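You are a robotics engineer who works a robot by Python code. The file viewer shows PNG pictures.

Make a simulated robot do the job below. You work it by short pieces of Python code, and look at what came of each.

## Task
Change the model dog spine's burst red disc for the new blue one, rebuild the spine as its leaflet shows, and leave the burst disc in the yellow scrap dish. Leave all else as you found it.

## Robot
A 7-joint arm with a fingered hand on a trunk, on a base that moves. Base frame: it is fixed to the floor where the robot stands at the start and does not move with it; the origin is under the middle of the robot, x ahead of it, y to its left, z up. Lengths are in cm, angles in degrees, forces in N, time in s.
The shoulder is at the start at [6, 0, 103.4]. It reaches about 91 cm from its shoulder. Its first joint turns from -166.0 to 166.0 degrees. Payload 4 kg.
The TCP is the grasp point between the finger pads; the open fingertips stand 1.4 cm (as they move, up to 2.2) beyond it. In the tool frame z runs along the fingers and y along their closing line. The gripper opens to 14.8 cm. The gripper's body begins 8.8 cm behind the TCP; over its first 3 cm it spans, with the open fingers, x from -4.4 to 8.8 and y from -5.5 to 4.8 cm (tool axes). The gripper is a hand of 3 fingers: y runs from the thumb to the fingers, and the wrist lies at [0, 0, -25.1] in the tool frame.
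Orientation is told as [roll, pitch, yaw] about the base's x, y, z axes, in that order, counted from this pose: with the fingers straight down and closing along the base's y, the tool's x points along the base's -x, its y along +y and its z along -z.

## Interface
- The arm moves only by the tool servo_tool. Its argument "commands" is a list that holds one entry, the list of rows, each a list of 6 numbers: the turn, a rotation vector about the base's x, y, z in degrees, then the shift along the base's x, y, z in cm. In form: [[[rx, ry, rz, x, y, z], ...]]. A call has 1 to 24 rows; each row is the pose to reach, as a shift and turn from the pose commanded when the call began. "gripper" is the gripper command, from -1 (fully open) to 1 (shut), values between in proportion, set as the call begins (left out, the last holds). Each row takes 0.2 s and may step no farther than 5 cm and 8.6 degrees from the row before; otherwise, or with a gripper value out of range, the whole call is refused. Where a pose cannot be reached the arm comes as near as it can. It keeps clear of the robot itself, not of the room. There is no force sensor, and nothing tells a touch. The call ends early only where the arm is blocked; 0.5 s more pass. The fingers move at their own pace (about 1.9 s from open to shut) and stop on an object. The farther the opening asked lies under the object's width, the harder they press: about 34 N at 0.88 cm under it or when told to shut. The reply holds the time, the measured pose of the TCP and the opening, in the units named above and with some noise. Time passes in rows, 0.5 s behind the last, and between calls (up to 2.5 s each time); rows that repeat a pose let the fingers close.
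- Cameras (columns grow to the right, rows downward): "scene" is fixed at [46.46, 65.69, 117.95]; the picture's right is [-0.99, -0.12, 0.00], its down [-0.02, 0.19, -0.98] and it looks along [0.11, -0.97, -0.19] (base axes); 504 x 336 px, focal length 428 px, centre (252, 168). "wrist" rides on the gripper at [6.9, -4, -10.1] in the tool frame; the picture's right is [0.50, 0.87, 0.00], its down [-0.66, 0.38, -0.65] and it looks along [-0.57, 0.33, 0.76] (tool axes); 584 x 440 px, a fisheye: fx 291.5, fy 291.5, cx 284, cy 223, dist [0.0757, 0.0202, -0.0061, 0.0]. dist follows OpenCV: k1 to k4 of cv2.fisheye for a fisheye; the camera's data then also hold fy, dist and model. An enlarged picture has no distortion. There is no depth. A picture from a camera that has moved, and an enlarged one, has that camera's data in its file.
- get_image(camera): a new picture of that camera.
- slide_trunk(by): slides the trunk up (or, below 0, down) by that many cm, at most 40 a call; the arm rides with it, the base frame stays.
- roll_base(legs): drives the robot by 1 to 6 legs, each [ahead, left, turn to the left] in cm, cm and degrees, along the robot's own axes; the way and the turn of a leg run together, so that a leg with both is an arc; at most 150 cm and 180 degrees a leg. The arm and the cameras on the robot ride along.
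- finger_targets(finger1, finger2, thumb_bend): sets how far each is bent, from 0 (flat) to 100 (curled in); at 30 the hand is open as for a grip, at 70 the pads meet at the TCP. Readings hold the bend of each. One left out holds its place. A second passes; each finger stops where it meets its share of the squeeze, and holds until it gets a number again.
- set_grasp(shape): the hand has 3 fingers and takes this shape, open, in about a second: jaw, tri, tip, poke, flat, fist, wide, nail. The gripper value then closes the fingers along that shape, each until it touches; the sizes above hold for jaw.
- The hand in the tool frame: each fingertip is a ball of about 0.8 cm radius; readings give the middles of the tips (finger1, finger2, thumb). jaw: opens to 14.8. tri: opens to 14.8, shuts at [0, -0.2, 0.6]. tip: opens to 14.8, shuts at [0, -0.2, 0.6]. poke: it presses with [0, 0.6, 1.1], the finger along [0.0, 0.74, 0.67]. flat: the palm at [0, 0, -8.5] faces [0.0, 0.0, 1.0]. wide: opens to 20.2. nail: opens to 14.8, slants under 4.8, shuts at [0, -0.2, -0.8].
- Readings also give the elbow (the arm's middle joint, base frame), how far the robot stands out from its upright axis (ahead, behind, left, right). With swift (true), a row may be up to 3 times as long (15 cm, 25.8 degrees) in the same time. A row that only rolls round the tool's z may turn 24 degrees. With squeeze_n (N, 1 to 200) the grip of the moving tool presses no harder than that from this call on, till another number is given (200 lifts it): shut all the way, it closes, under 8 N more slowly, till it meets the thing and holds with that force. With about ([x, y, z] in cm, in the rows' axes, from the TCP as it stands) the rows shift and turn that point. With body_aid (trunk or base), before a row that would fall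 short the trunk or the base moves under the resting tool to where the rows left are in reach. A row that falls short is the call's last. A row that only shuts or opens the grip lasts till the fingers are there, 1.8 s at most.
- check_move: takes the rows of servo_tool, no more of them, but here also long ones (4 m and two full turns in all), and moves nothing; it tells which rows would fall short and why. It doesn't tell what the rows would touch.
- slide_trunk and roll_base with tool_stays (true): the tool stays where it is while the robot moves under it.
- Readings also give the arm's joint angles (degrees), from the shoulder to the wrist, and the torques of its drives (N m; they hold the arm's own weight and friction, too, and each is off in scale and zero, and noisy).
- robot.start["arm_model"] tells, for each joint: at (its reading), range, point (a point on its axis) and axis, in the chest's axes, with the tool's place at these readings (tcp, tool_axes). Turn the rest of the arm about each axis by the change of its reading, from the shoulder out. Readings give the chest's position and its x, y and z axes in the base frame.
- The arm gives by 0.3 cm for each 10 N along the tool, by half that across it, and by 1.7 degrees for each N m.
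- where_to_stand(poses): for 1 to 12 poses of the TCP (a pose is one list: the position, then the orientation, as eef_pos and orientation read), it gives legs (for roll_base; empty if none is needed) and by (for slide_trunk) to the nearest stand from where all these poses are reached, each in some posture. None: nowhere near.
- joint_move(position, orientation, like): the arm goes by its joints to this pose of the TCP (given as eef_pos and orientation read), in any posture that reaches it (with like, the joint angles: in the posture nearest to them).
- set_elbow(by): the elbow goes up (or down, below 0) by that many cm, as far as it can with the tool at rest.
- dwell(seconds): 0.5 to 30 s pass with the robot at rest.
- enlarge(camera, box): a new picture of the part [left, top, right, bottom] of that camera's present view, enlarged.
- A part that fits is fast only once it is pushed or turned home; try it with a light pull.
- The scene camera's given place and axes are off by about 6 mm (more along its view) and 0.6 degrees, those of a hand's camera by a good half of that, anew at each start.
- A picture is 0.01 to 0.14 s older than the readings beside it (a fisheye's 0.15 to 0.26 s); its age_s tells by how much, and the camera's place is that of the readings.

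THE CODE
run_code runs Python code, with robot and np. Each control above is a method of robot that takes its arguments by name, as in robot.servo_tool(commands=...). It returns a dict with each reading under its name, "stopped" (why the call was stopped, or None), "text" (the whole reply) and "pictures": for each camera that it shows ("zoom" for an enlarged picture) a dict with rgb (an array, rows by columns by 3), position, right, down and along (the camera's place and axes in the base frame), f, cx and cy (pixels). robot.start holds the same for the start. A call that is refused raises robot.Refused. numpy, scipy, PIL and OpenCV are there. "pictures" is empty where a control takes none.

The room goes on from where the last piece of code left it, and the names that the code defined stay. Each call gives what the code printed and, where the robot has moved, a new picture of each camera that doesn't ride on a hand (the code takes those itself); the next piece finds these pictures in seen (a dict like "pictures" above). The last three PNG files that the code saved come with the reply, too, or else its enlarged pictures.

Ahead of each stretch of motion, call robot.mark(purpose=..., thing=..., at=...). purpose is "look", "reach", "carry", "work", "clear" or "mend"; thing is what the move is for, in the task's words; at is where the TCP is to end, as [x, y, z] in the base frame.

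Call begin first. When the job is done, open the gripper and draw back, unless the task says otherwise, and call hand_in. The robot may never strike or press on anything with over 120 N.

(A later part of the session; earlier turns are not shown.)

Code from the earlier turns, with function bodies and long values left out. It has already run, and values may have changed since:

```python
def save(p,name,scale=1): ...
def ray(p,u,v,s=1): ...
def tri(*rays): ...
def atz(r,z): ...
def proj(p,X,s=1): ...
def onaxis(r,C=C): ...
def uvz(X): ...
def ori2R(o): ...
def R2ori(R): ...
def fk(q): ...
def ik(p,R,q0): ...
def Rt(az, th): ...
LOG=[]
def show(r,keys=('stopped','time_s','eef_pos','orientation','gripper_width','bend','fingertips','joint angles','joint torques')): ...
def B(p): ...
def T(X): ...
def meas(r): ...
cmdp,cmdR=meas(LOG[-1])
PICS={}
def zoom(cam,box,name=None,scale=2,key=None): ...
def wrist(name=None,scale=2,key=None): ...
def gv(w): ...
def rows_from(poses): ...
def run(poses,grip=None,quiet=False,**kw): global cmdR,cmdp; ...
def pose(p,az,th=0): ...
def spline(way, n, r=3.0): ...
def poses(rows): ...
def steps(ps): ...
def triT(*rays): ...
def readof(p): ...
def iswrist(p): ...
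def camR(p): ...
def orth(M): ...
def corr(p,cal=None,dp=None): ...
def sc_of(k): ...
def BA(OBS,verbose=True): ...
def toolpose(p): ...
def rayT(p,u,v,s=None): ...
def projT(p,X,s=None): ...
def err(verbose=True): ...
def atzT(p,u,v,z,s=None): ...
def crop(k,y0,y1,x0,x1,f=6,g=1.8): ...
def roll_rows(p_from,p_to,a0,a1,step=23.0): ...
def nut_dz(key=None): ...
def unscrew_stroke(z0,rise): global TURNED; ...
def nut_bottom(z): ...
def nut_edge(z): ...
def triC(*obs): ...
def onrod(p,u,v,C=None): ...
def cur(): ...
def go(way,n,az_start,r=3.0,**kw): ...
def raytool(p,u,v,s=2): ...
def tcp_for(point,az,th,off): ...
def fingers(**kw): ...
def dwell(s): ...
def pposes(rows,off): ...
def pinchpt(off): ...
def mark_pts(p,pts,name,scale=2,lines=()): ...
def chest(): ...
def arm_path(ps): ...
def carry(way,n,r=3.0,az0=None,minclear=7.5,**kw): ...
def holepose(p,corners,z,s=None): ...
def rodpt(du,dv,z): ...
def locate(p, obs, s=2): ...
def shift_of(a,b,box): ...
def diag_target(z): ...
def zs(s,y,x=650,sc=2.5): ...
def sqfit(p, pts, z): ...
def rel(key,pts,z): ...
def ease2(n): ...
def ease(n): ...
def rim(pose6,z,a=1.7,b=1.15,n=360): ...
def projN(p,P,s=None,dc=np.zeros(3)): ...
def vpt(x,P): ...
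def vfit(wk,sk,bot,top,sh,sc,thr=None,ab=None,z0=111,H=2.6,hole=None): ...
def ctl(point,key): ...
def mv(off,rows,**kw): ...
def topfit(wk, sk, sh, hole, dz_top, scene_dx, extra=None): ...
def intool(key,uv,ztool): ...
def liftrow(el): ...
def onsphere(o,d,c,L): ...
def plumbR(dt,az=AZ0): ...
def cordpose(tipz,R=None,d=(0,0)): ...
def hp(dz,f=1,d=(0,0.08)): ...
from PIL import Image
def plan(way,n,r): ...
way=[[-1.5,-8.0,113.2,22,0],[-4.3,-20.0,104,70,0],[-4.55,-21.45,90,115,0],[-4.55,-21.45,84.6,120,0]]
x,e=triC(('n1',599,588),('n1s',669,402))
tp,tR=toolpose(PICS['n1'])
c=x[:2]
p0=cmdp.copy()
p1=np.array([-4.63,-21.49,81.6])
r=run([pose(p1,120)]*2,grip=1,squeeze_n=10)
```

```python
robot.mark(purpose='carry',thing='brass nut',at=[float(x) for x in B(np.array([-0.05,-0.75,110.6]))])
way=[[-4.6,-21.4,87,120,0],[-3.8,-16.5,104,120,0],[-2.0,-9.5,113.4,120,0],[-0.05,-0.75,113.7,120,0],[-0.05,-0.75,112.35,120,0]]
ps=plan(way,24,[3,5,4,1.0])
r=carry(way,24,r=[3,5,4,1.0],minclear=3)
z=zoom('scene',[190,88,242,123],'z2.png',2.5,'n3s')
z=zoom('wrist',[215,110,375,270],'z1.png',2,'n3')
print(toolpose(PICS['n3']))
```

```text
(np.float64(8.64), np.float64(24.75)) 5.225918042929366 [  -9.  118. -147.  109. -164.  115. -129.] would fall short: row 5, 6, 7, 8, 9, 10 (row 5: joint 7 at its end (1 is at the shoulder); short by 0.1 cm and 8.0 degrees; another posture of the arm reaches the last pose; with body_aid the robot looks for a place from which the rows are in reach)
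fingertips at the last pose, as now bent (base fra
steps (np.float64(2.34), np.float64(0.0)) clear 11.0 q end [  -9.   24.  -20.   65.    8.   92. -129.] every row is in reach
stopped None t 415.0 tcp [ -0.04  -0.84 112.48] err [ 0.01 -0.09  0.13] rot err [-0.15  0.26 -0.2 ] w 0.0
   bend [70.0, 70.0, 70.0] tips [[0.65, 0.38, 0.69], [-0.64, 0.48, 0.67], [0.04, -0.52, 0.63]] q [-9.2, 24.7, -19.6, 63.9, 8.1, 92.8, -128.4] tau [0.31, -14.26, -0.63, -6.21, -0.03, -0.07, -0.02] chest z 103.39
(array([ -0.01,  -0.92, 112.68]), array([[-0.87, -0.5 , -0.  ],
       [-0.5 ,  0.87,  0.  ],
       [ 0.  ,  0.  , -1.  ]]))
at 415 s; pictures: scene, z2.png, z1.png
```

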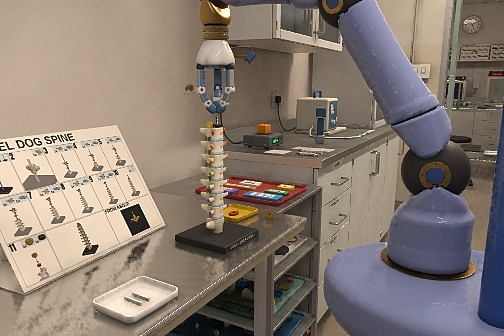

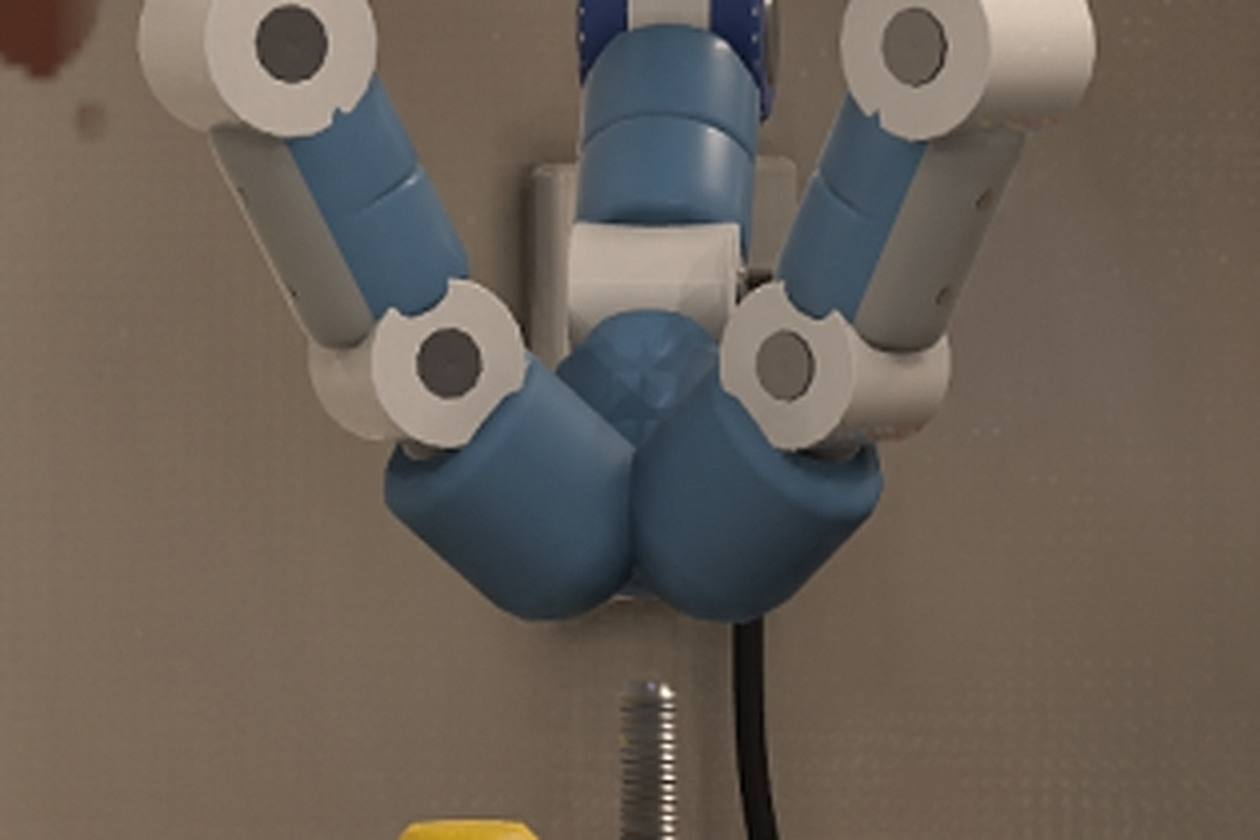

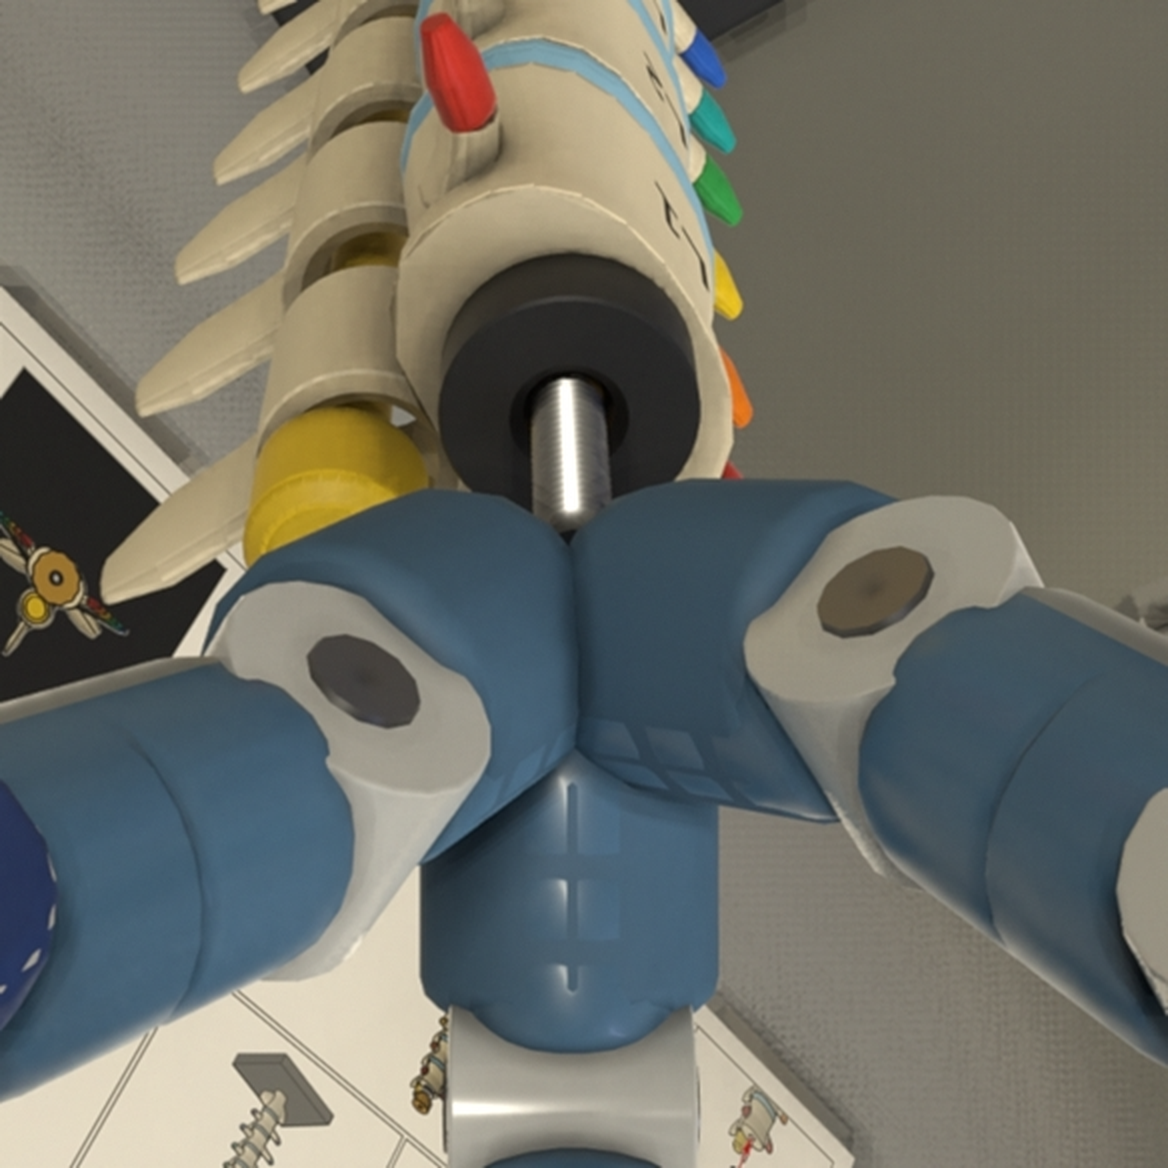

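```python
z=zoom('scene',[244,196,300,233],'z2.png',2.5,'m1s')
w=robot.get_image(camera='wrist')['pictures']['wrist']; Image.fromarray(w['rgb']).resize((1168,880)).save('w.png')
z=zoom('scene',[160,160,330,273],'z1.png',2.5,'m1b')
print(LOG[-1]['text'])
```

```text
time_s: 415.0
eef_pos: [66.11, -34.65, 112.48]
orientation: [0.0, 0.3, 4.9]
gripper_width: 0.0
shape: jaw
bend: [70.0, 70.0, 70.0]
fingertips: [[0.65, 0.38, 0.69], [-0.64, 0.48, 0.67], [0.04, -0.52, 0.63]]
joint angles: [-9.2, 24.7, -19.6, 63.9, 8.1, 92.8, -128.4]
joint torques: [0.31, -14.26, -0.63, -6.21, -0.03, -0.07, -0.02]
elbow: [39.23, -17.37, 132.4]
joints allow a turn about the tool's z of: [330.0, -50.0]
trunk travel left (down, up): [-46.9, 12.1]
robot x, y, heading: [17.38, -8.89, -25.3]
stands out: [59.9, 34.8, 34.6, 32.3]
chest position: [17.47, -8.8, 103.39]
chest axes: [[0.9049, -0.4257, -0.0002], [0.4257, 0.9049, 0.0], [0.0002, -0.0001, 1.0]]
at 415 s; pictures: z2.png, w.png, z1.png
```

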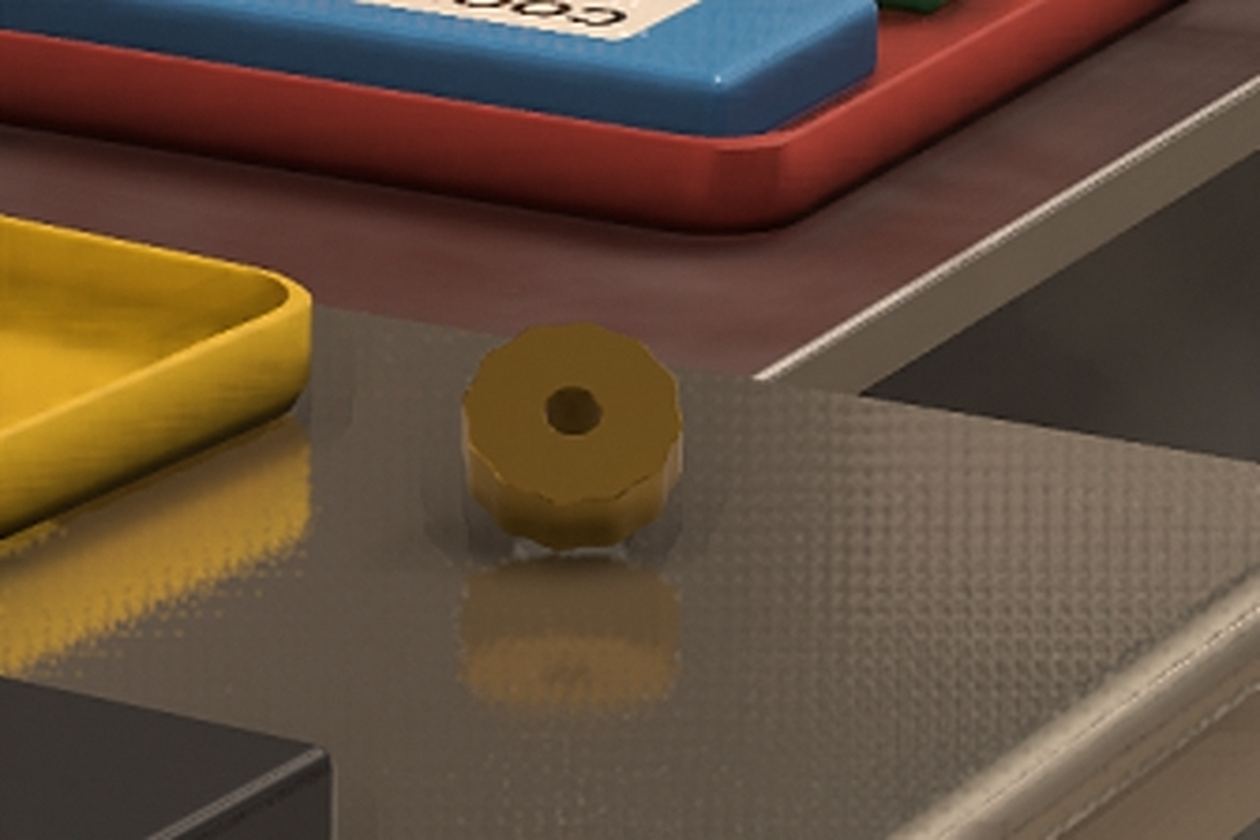

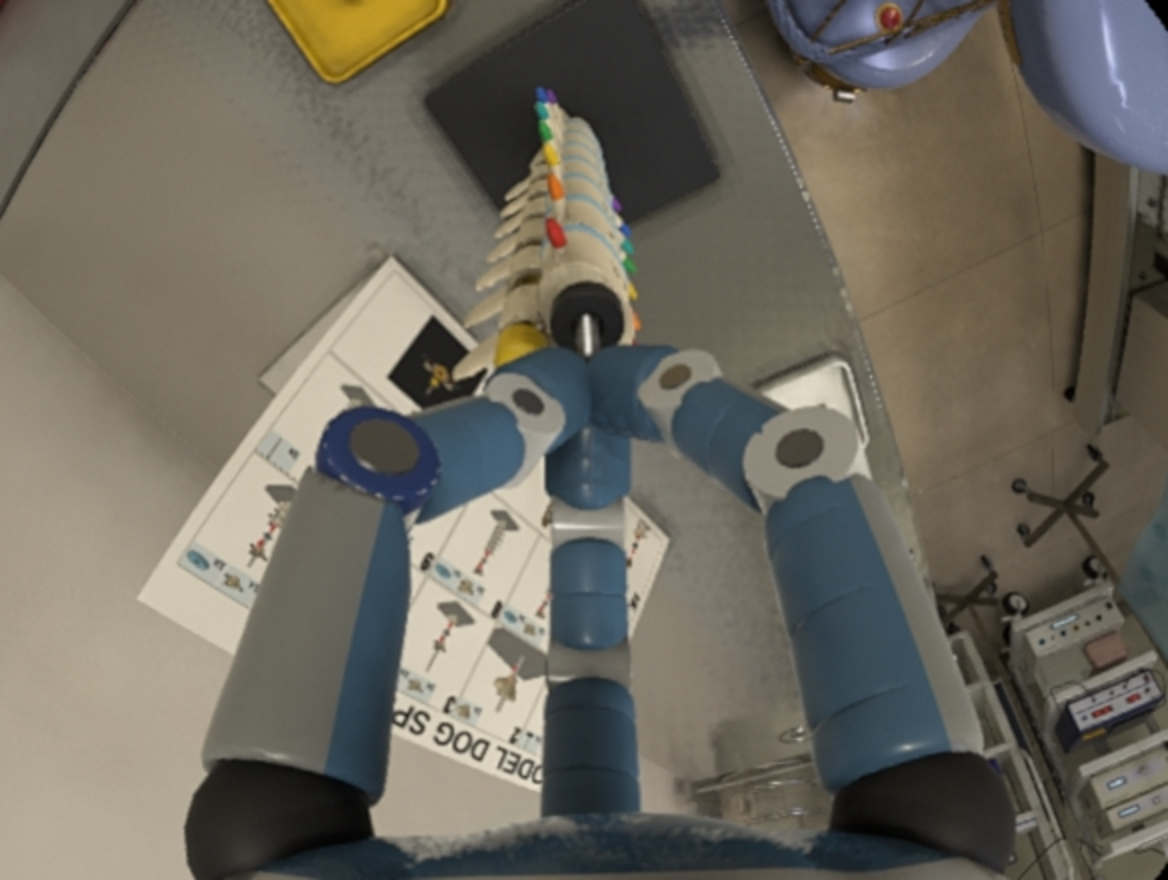

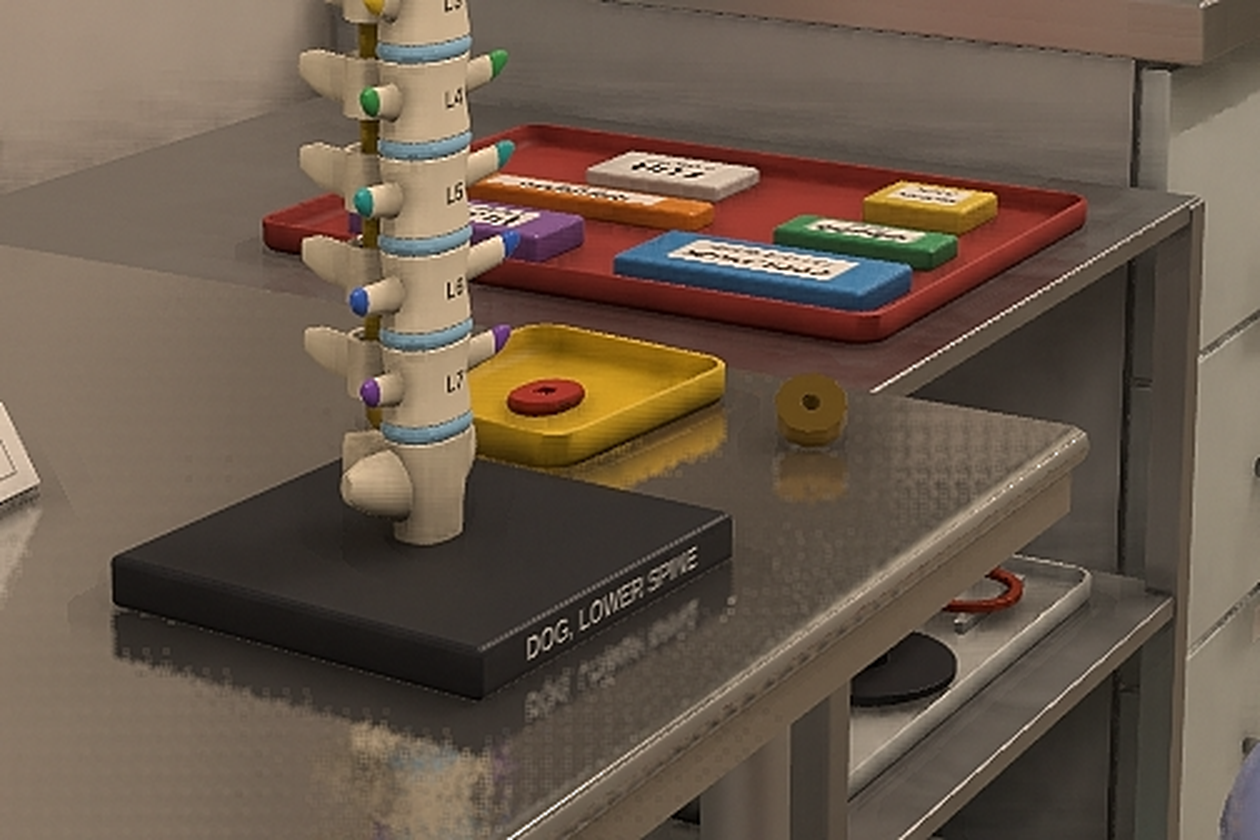

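```python
z=zoom('scene',[255,203,283,222],'z2.png',2.5,'m2s')
p=PICS['m1s']
print('top centre',atzT(p,574,411,80.07+1.71),'rim contact',atzT(p,573,549,80.07))
# dish rim from earlier wrist pictures
for k,uv in [('n1',(405,1140)),('n1',(165,870)),('n1',(290,1000))]:
    print(k,uv,atzT(PICS[k],*uv,82.0))
for uv in [(311,300),(0,445),(150,375)]: print('dish rim scene',atzT(p,*uv,82.0))
for uv in [(295,412),(0,535),(150,472)]: print('dish foot scene',atzT(p,*uv,80.07))
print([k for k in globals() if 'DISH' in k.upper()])
```

```text
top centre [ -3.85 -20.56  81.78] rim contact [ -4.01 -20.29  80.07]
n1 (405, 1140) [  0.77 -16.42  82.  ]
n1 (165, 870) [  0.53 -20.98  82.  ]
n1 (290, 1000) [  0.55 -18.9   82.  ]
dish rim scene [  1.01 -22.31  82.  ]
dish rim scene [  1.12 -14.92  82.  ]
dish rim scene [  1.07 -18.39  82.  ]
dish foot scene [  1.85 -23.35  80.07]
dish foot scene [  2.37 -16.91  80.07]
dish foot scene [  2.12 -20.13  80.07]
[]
at 415 s; pictures: z2.png
```

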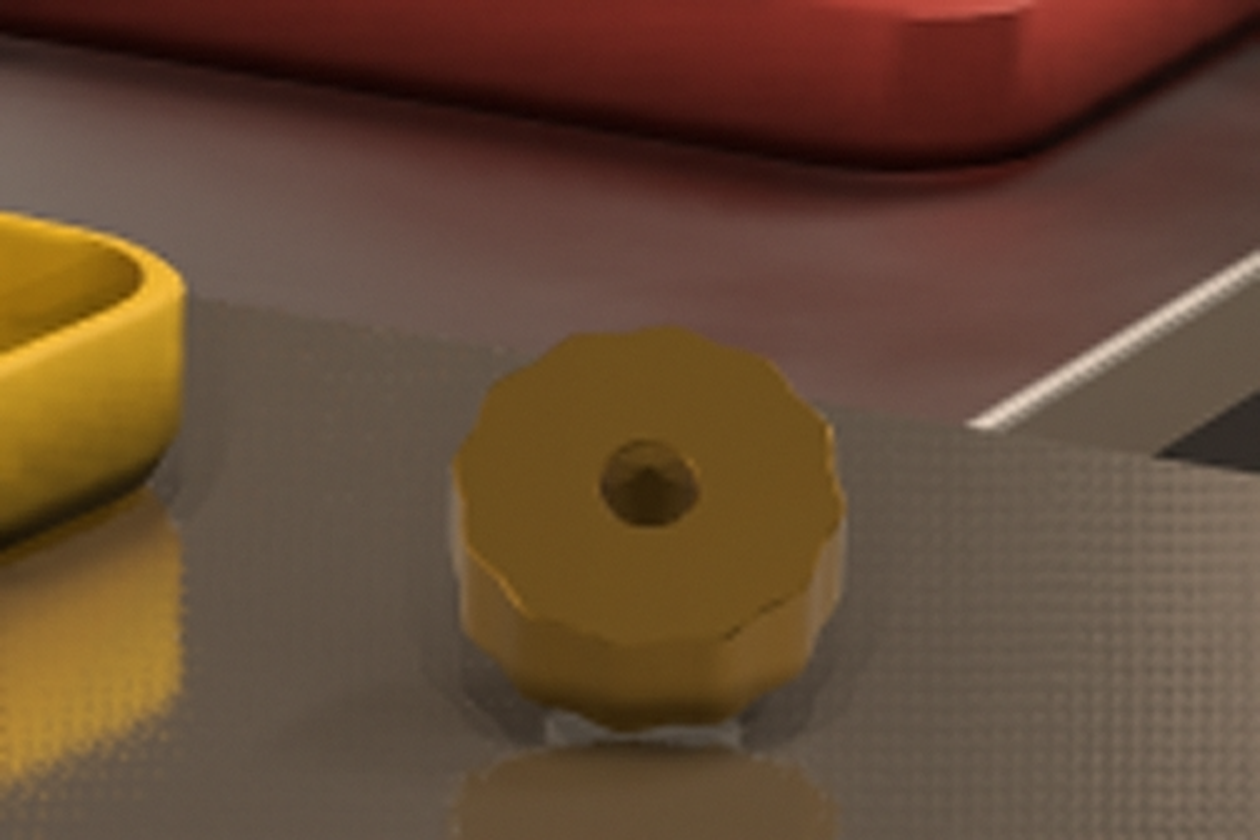

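```python
sdir=np.array([-0.5,0.866]); piv=np.array([-3.85,-20.56])-0.53*sdir; boff=np.array([1.35,2.34])
ts=piv+1.7*sdir-boff; print(piv,ts)
robot.mark(purpose='mend',thing='brass nut',at=[float(x) for x in B(np.r_[ts,83.4])])
way=[[-0.3,-2.0,113.6,120,0],[-2.5,-11.0,113.0,120,0],[-5.0,-19.5,103,120,0],[*ts,90,120,0],[*ts,83.35,120,0]]
r=carry(way,24,r=[1,4,5,3],minclear=3,grip=gv(3.8))
z=zoom('scene',[250,200,300,233],'z2.png',2.5,'m3s')
z=zoom('wrist',[180,100,380,300],'z1.png',2,'m3')
print(toolpose(PICS['m3']))
```

```text
[ -3.58 -21.02] [ -5.79 -21.89]
steps (np.float64(2.3), np.float64(0.0)) clear 11.2 q end [  14.   39.  -20.   96.   17.   48. -162.] every row is in reach
stopped None t 420.0 tcp [ -5.92 -22.01  83.46] err [-0.14 -0.12  0.11] rot err [-0.01  0.22 -0.3 ] w 3.75
   bend [60.0, 60.0, 60.0] tips [[2.38, 1.3, 0.65], [-2.32, 1.42, 0.55], [-0.04, -2.67, 0.56]] q [15.7, 38.4, -17.9, 95.7, 14.7, 48.4, -159.9] tau [0.33, -15.99, -0.89, -5.54, 0.01, 0.03, -0.04] chest z 103.24
(array([ -5.78, -22.12,  83.6 ]), array([[-0.87, -0.5 , -0.  ],
       [-0.5 ,  0.87,  0.  ],
       [ 0.  ,  0.  , -1.  ]]))
at 420 s; pictures: scene, z2.png, z1.png
```

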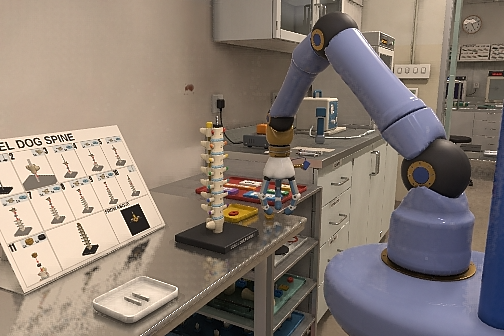

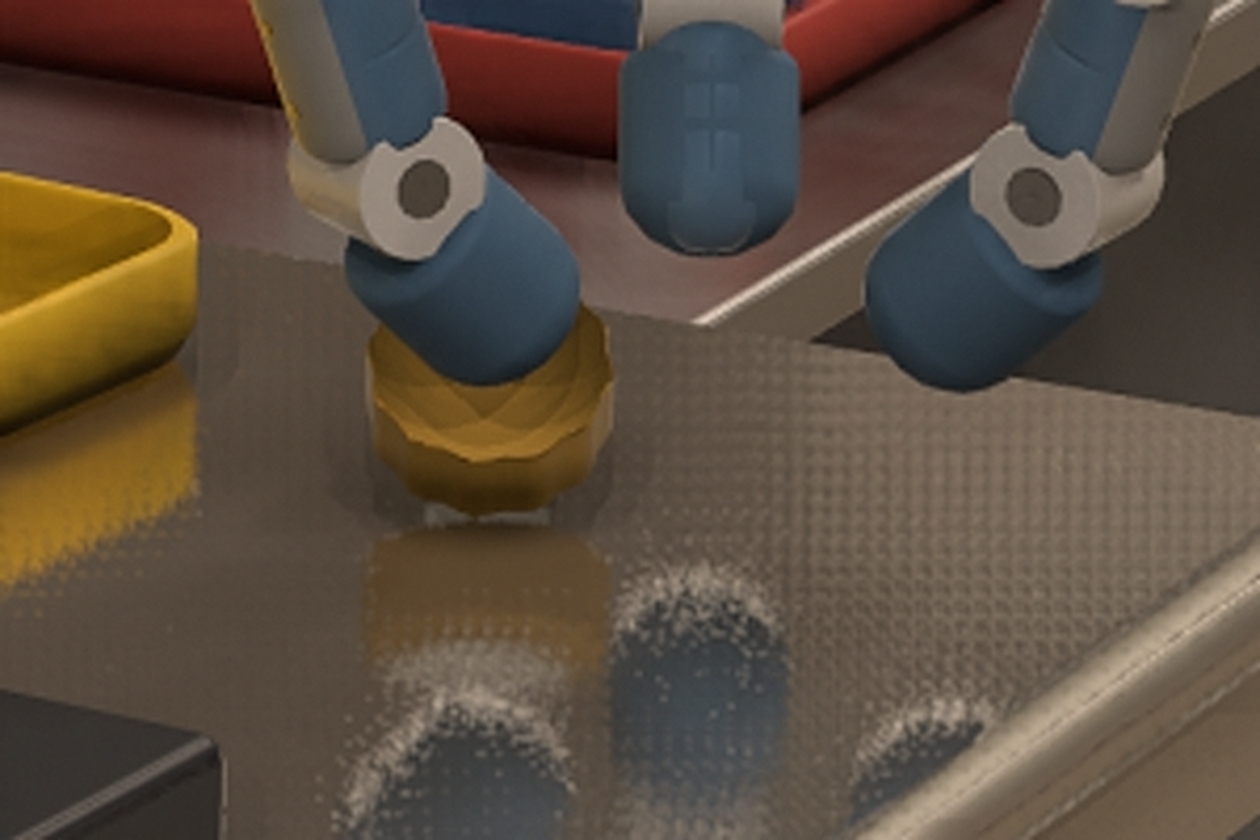

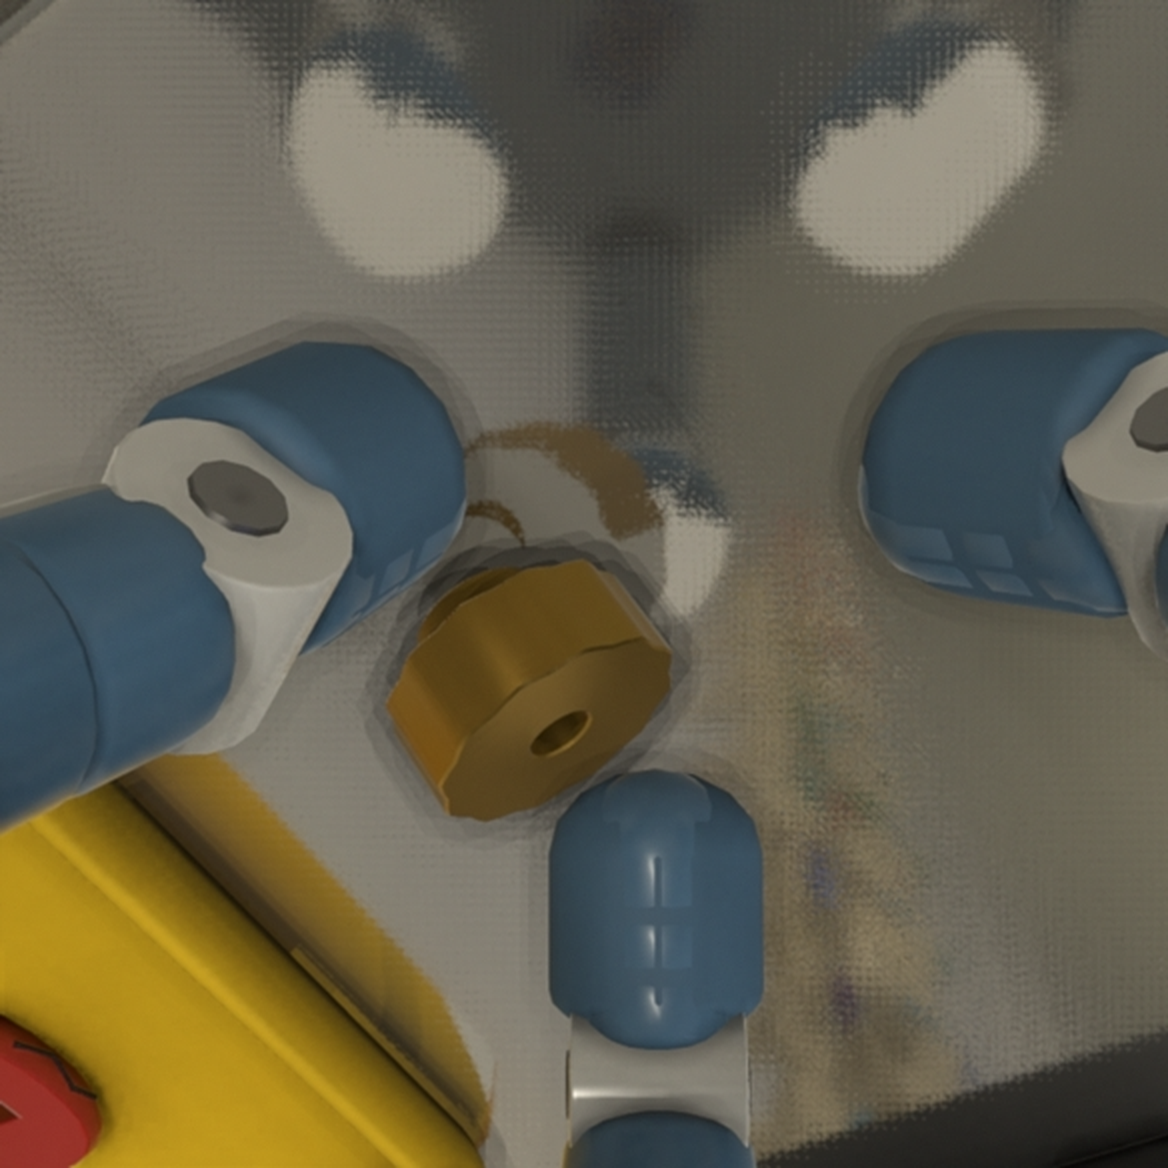

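```python
x,e=triC(('m3',561,732),('m1s',574,411)); print(x,e)
tp,tR=toolpose(PICS['m3']); ball=tp+tR@np.array([-2.32,1.42,0.55]); piv=x[:2]-0.53*sdir
s0=(ball[:2]-piv)@sdir; print(ball,s0,(ball[:2]-piv)@np.array([0.866,0.5]))
d=s0+0.35; assert 1.5<d<2.4
p0=cmdp.copy()
r=run([pose(p0-np.r_[sdir*d*s,0],120) for s in ease(10)])
z=zoom('scene',[250,200,300,233],'z2.png',2.5,'m4s')
z=zoom('wrist',[180,100,380,300],'z1.png',2,'m4')
print(toolpose(PICS['m4']))
```

```text
[ -3.82 -20.62  81.75] [0.01 0.01]
[ -4.47 -19.74  83.05] 1.6238395125918925 -0.11667286363261287
stopped None t 422.1 tcp [ -4.79 -23.67  83.51] err [ 0.01 -0.07  0.16] rot err [ 0.12  0.19 -0.3 ] w 3.75
   bend [60.0, 60.0, 60.0] tips [[2.38, 1.3, 0.65], [-2.32, 1.42, 0.55], [-0.04, -2.67, 0.56]] q [17.6, 40.8, -17.5, 91.0, 14.7, 50.7, -160.6] tau [0.63, -16.07, -1.16, -5.65, 0.02, -0.05, -0.05] chest z 103.24
(array([ -4.89, -23.76,  83.57]), array([[-0.87, -0.5 , -0.  ],
       [-0.5 ,  0.87,  0.  ],
       [ 0.  ,  0.  , -1.  ]]))
at 422 s; pictures: scene, z2.png, z1.png
```

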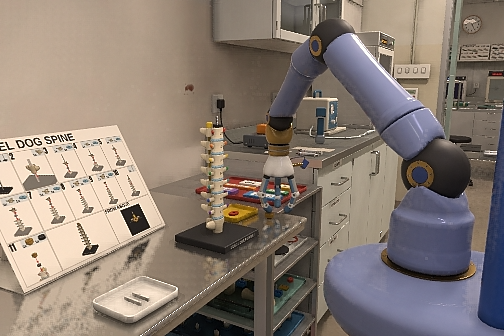

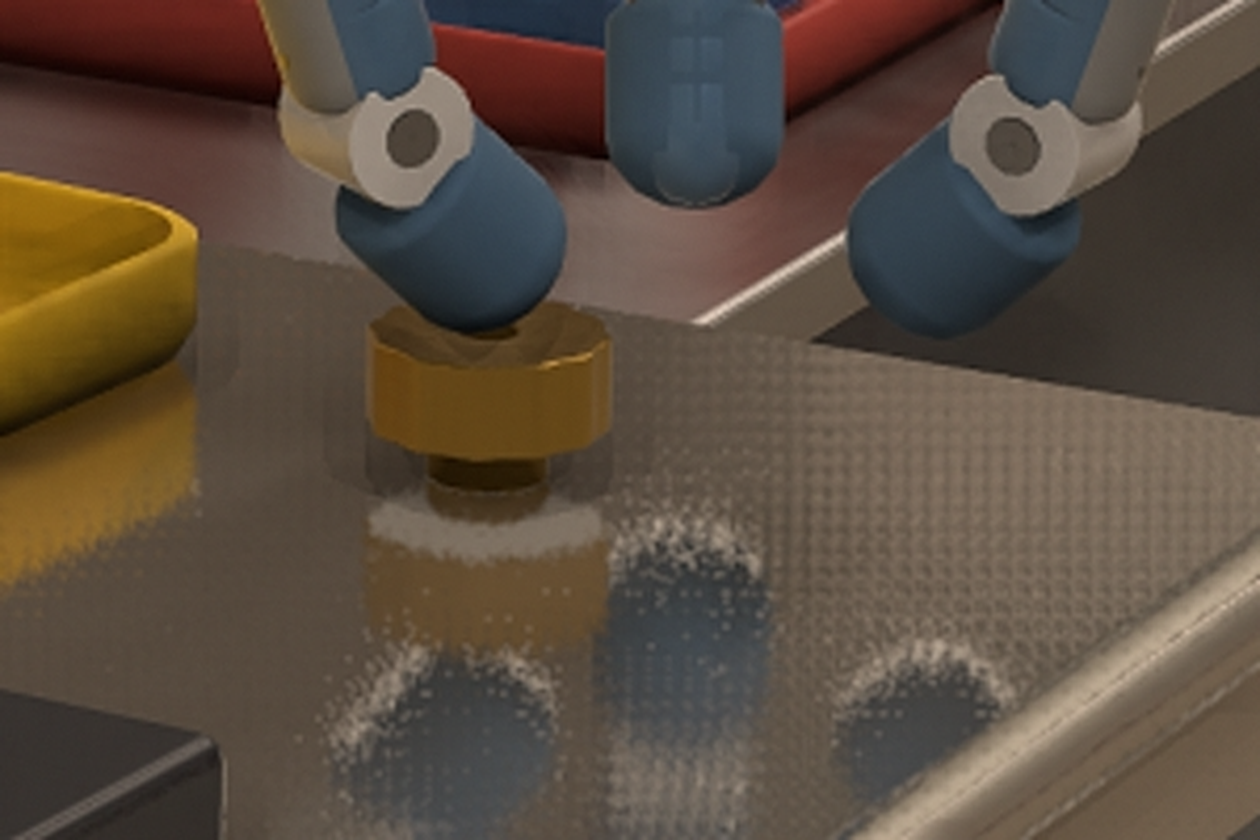

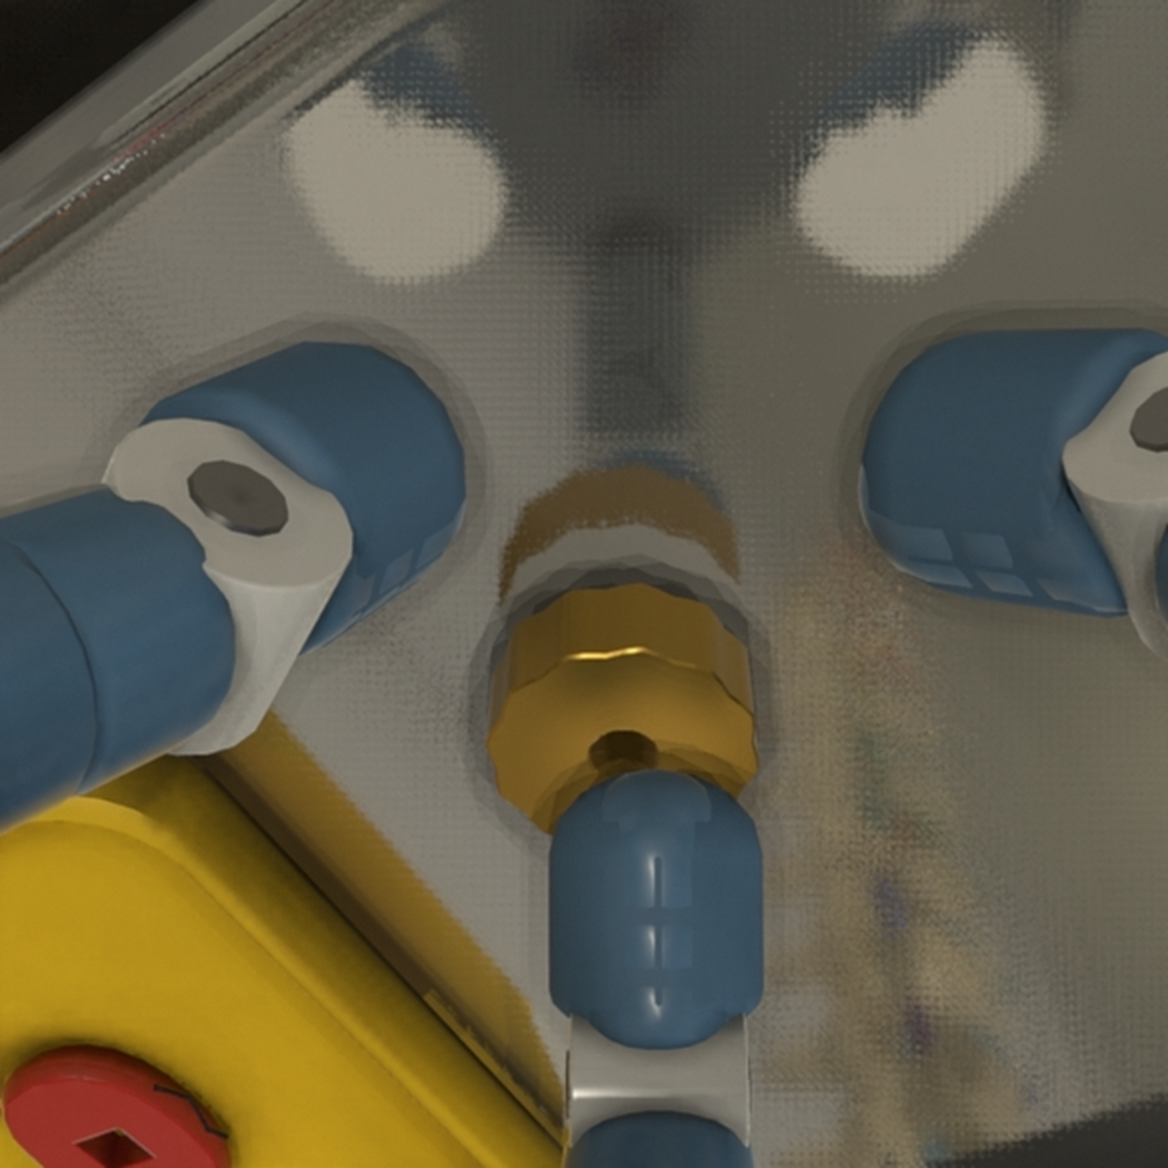

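```python
c=atzT(PICS['m4'],623,752,81.8); print(c, triC(('m4',623,752),('m4s',490,333)))
tp,tR=toolpose(PICS['m4']); off=np.array([-0.03,-0.09])
tgt=c[:2]-off; print(tgt)
robot.mark(purpose='mend',thing='brass nut',at=[float(x) for x in B(np.r_[tgt,81.75])])
p0=cmdp.copy()
r=carry([[*(p0[:2]*0.85+tgt*0.15),83.8,120,0],[*tgt,83.8,120,0],[*tgt,81.62,120,0]],10,r=[0.4,0.7],minclear=3)
z=zoom('wrist',[200,110,380,290],'z1.png',2,'m5')
z=zoom('scene',[245,200,295,233],'z2.png',2.5,'m5s')
print(toolpose(PICS['m5']))
```

```text
[ -3.38 -21.78  81.8 ] (array([ -3.27, -21.65,  81.67]), array([0.05, 0.05]))
[ -3.35 -21.69]
steps (np.float64(0.6), 0) clear 18.9 q end [  15.   43.  -17.   91.   15.   49. -158.] every row is in reach
stopped None t 424.2 tcp [ -3.45 -21.63  81.71] err [-0.11  0.06  0.09] rot err [ 0.17  0.1  -0.3 ] w 3.75
   bend [60.0, 60.0, 60.0] tips [[2.38, 1.3, 0.65], [-2.32, 1.42, 0.55], [-0.04, -2.67, 0.56]] q [15.8, 42.9, -16.4, 90.6, 14.8, 48.9, -157.9] tau [0.53, -16.91, -1.17, -5.19, 0.03, -0.1, -0.05] chest z 103.25
(array([ -3.28, -21.76,  81.88]), array([[-0.87, -0.5 , -0.  ],
       [-0.5 ,  0.87,  0.  ],
       [ 0.  ,  0.  , -1.  ]]))
at 424 s; pictures: scene, z1.png, z2.png
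```

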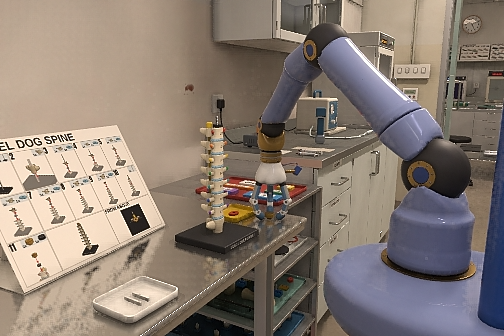

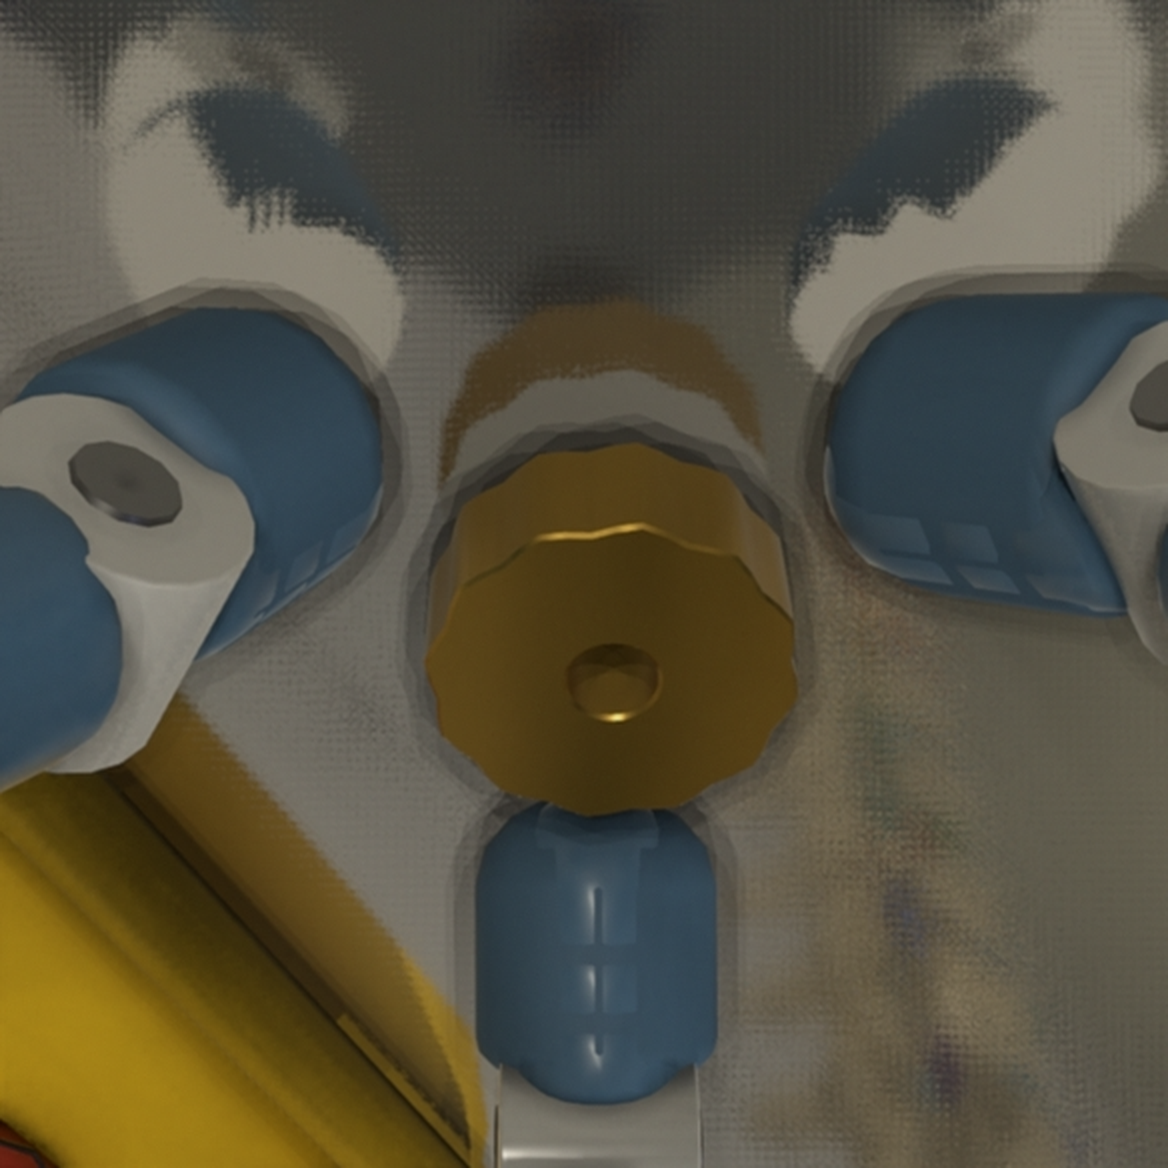

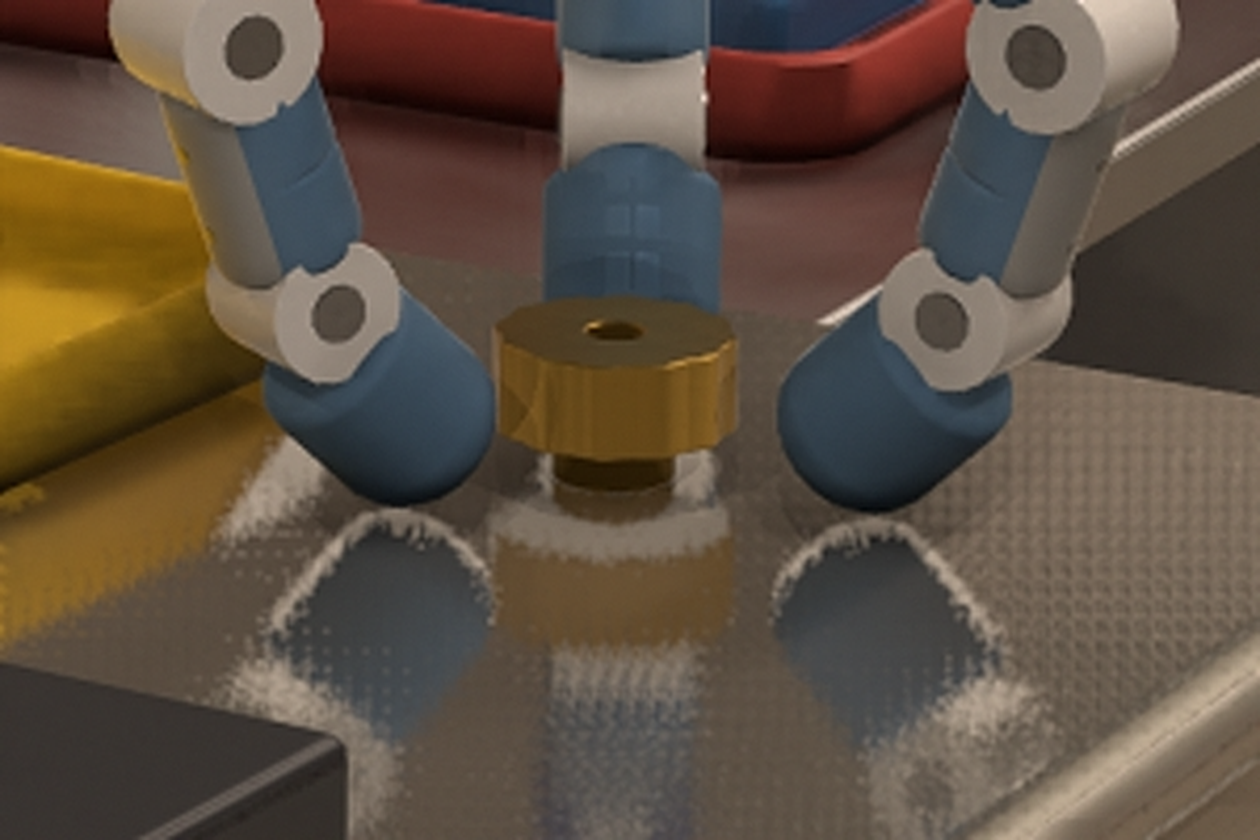

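```python
p1=cmdp+np.array([0.13,0.12,0.03])
r=run([pose(p1,120)]*5,grip=1,squeeze_n=15)
print(r['text'][-400:])
z=zoom('wrist',[200,110,380,290],'z1.png',2,'m6')
z=zoom('scene',[245,200,295,233],'z2.png',2.5,'m6s')
print(toolpose(PICS['m6']))
```

```text
stopped None t 425.6 tcp [ -3.16 -21.65  81.83] err [ 0.06 -0.08  0.18] rot err [ 0.09  0.05 -0.3 ] w 2.29
   bend [64.0, 64.0, 64.0] tips [[1.63, 0.92, 0.46], [-1.54, 1.02, 0.51], [-0.06, -1.73, 0.54]] q [15.6, 43.0, -16.4, 90.3, 14.7, 49.0, -157.6] tau [0.43, -16.81, -1.24, -5.69, 0.01, -0.05, -0.03] chest z 103.24
nt torques: [0.43, -16.81, -1.24, -5.69, 0.01, -0.05, -0.03]
elbow: [41.44, -28.73, 125.45]
joints allow a turn about the tool's z of: [360.0, -60.0]
trunk travel left (down, up): [-46.9, 12.1]
robot x, y, heading: [17.38, -8.89, -25.3]
stands out: [57.7, 34.8, 34.6, 33.0]
chest position: [17.38, -8.86, 103.24]
chest axes: [[0.9049, -0.4257, -0.0001], [0.4257, 0.9049, 0.0], [0.0001, -0.0001, 1.0]]
(array([ -3.23, -21.66,  81.87]), array([[-0.87, -0.5 , -0.  ],
       [-0.5 ,  0.87, -0.  ],
       [ 0.  ,  0.  , -1.  ]]))
at 426 s; pictures: scene, z1.png, z2.png
```

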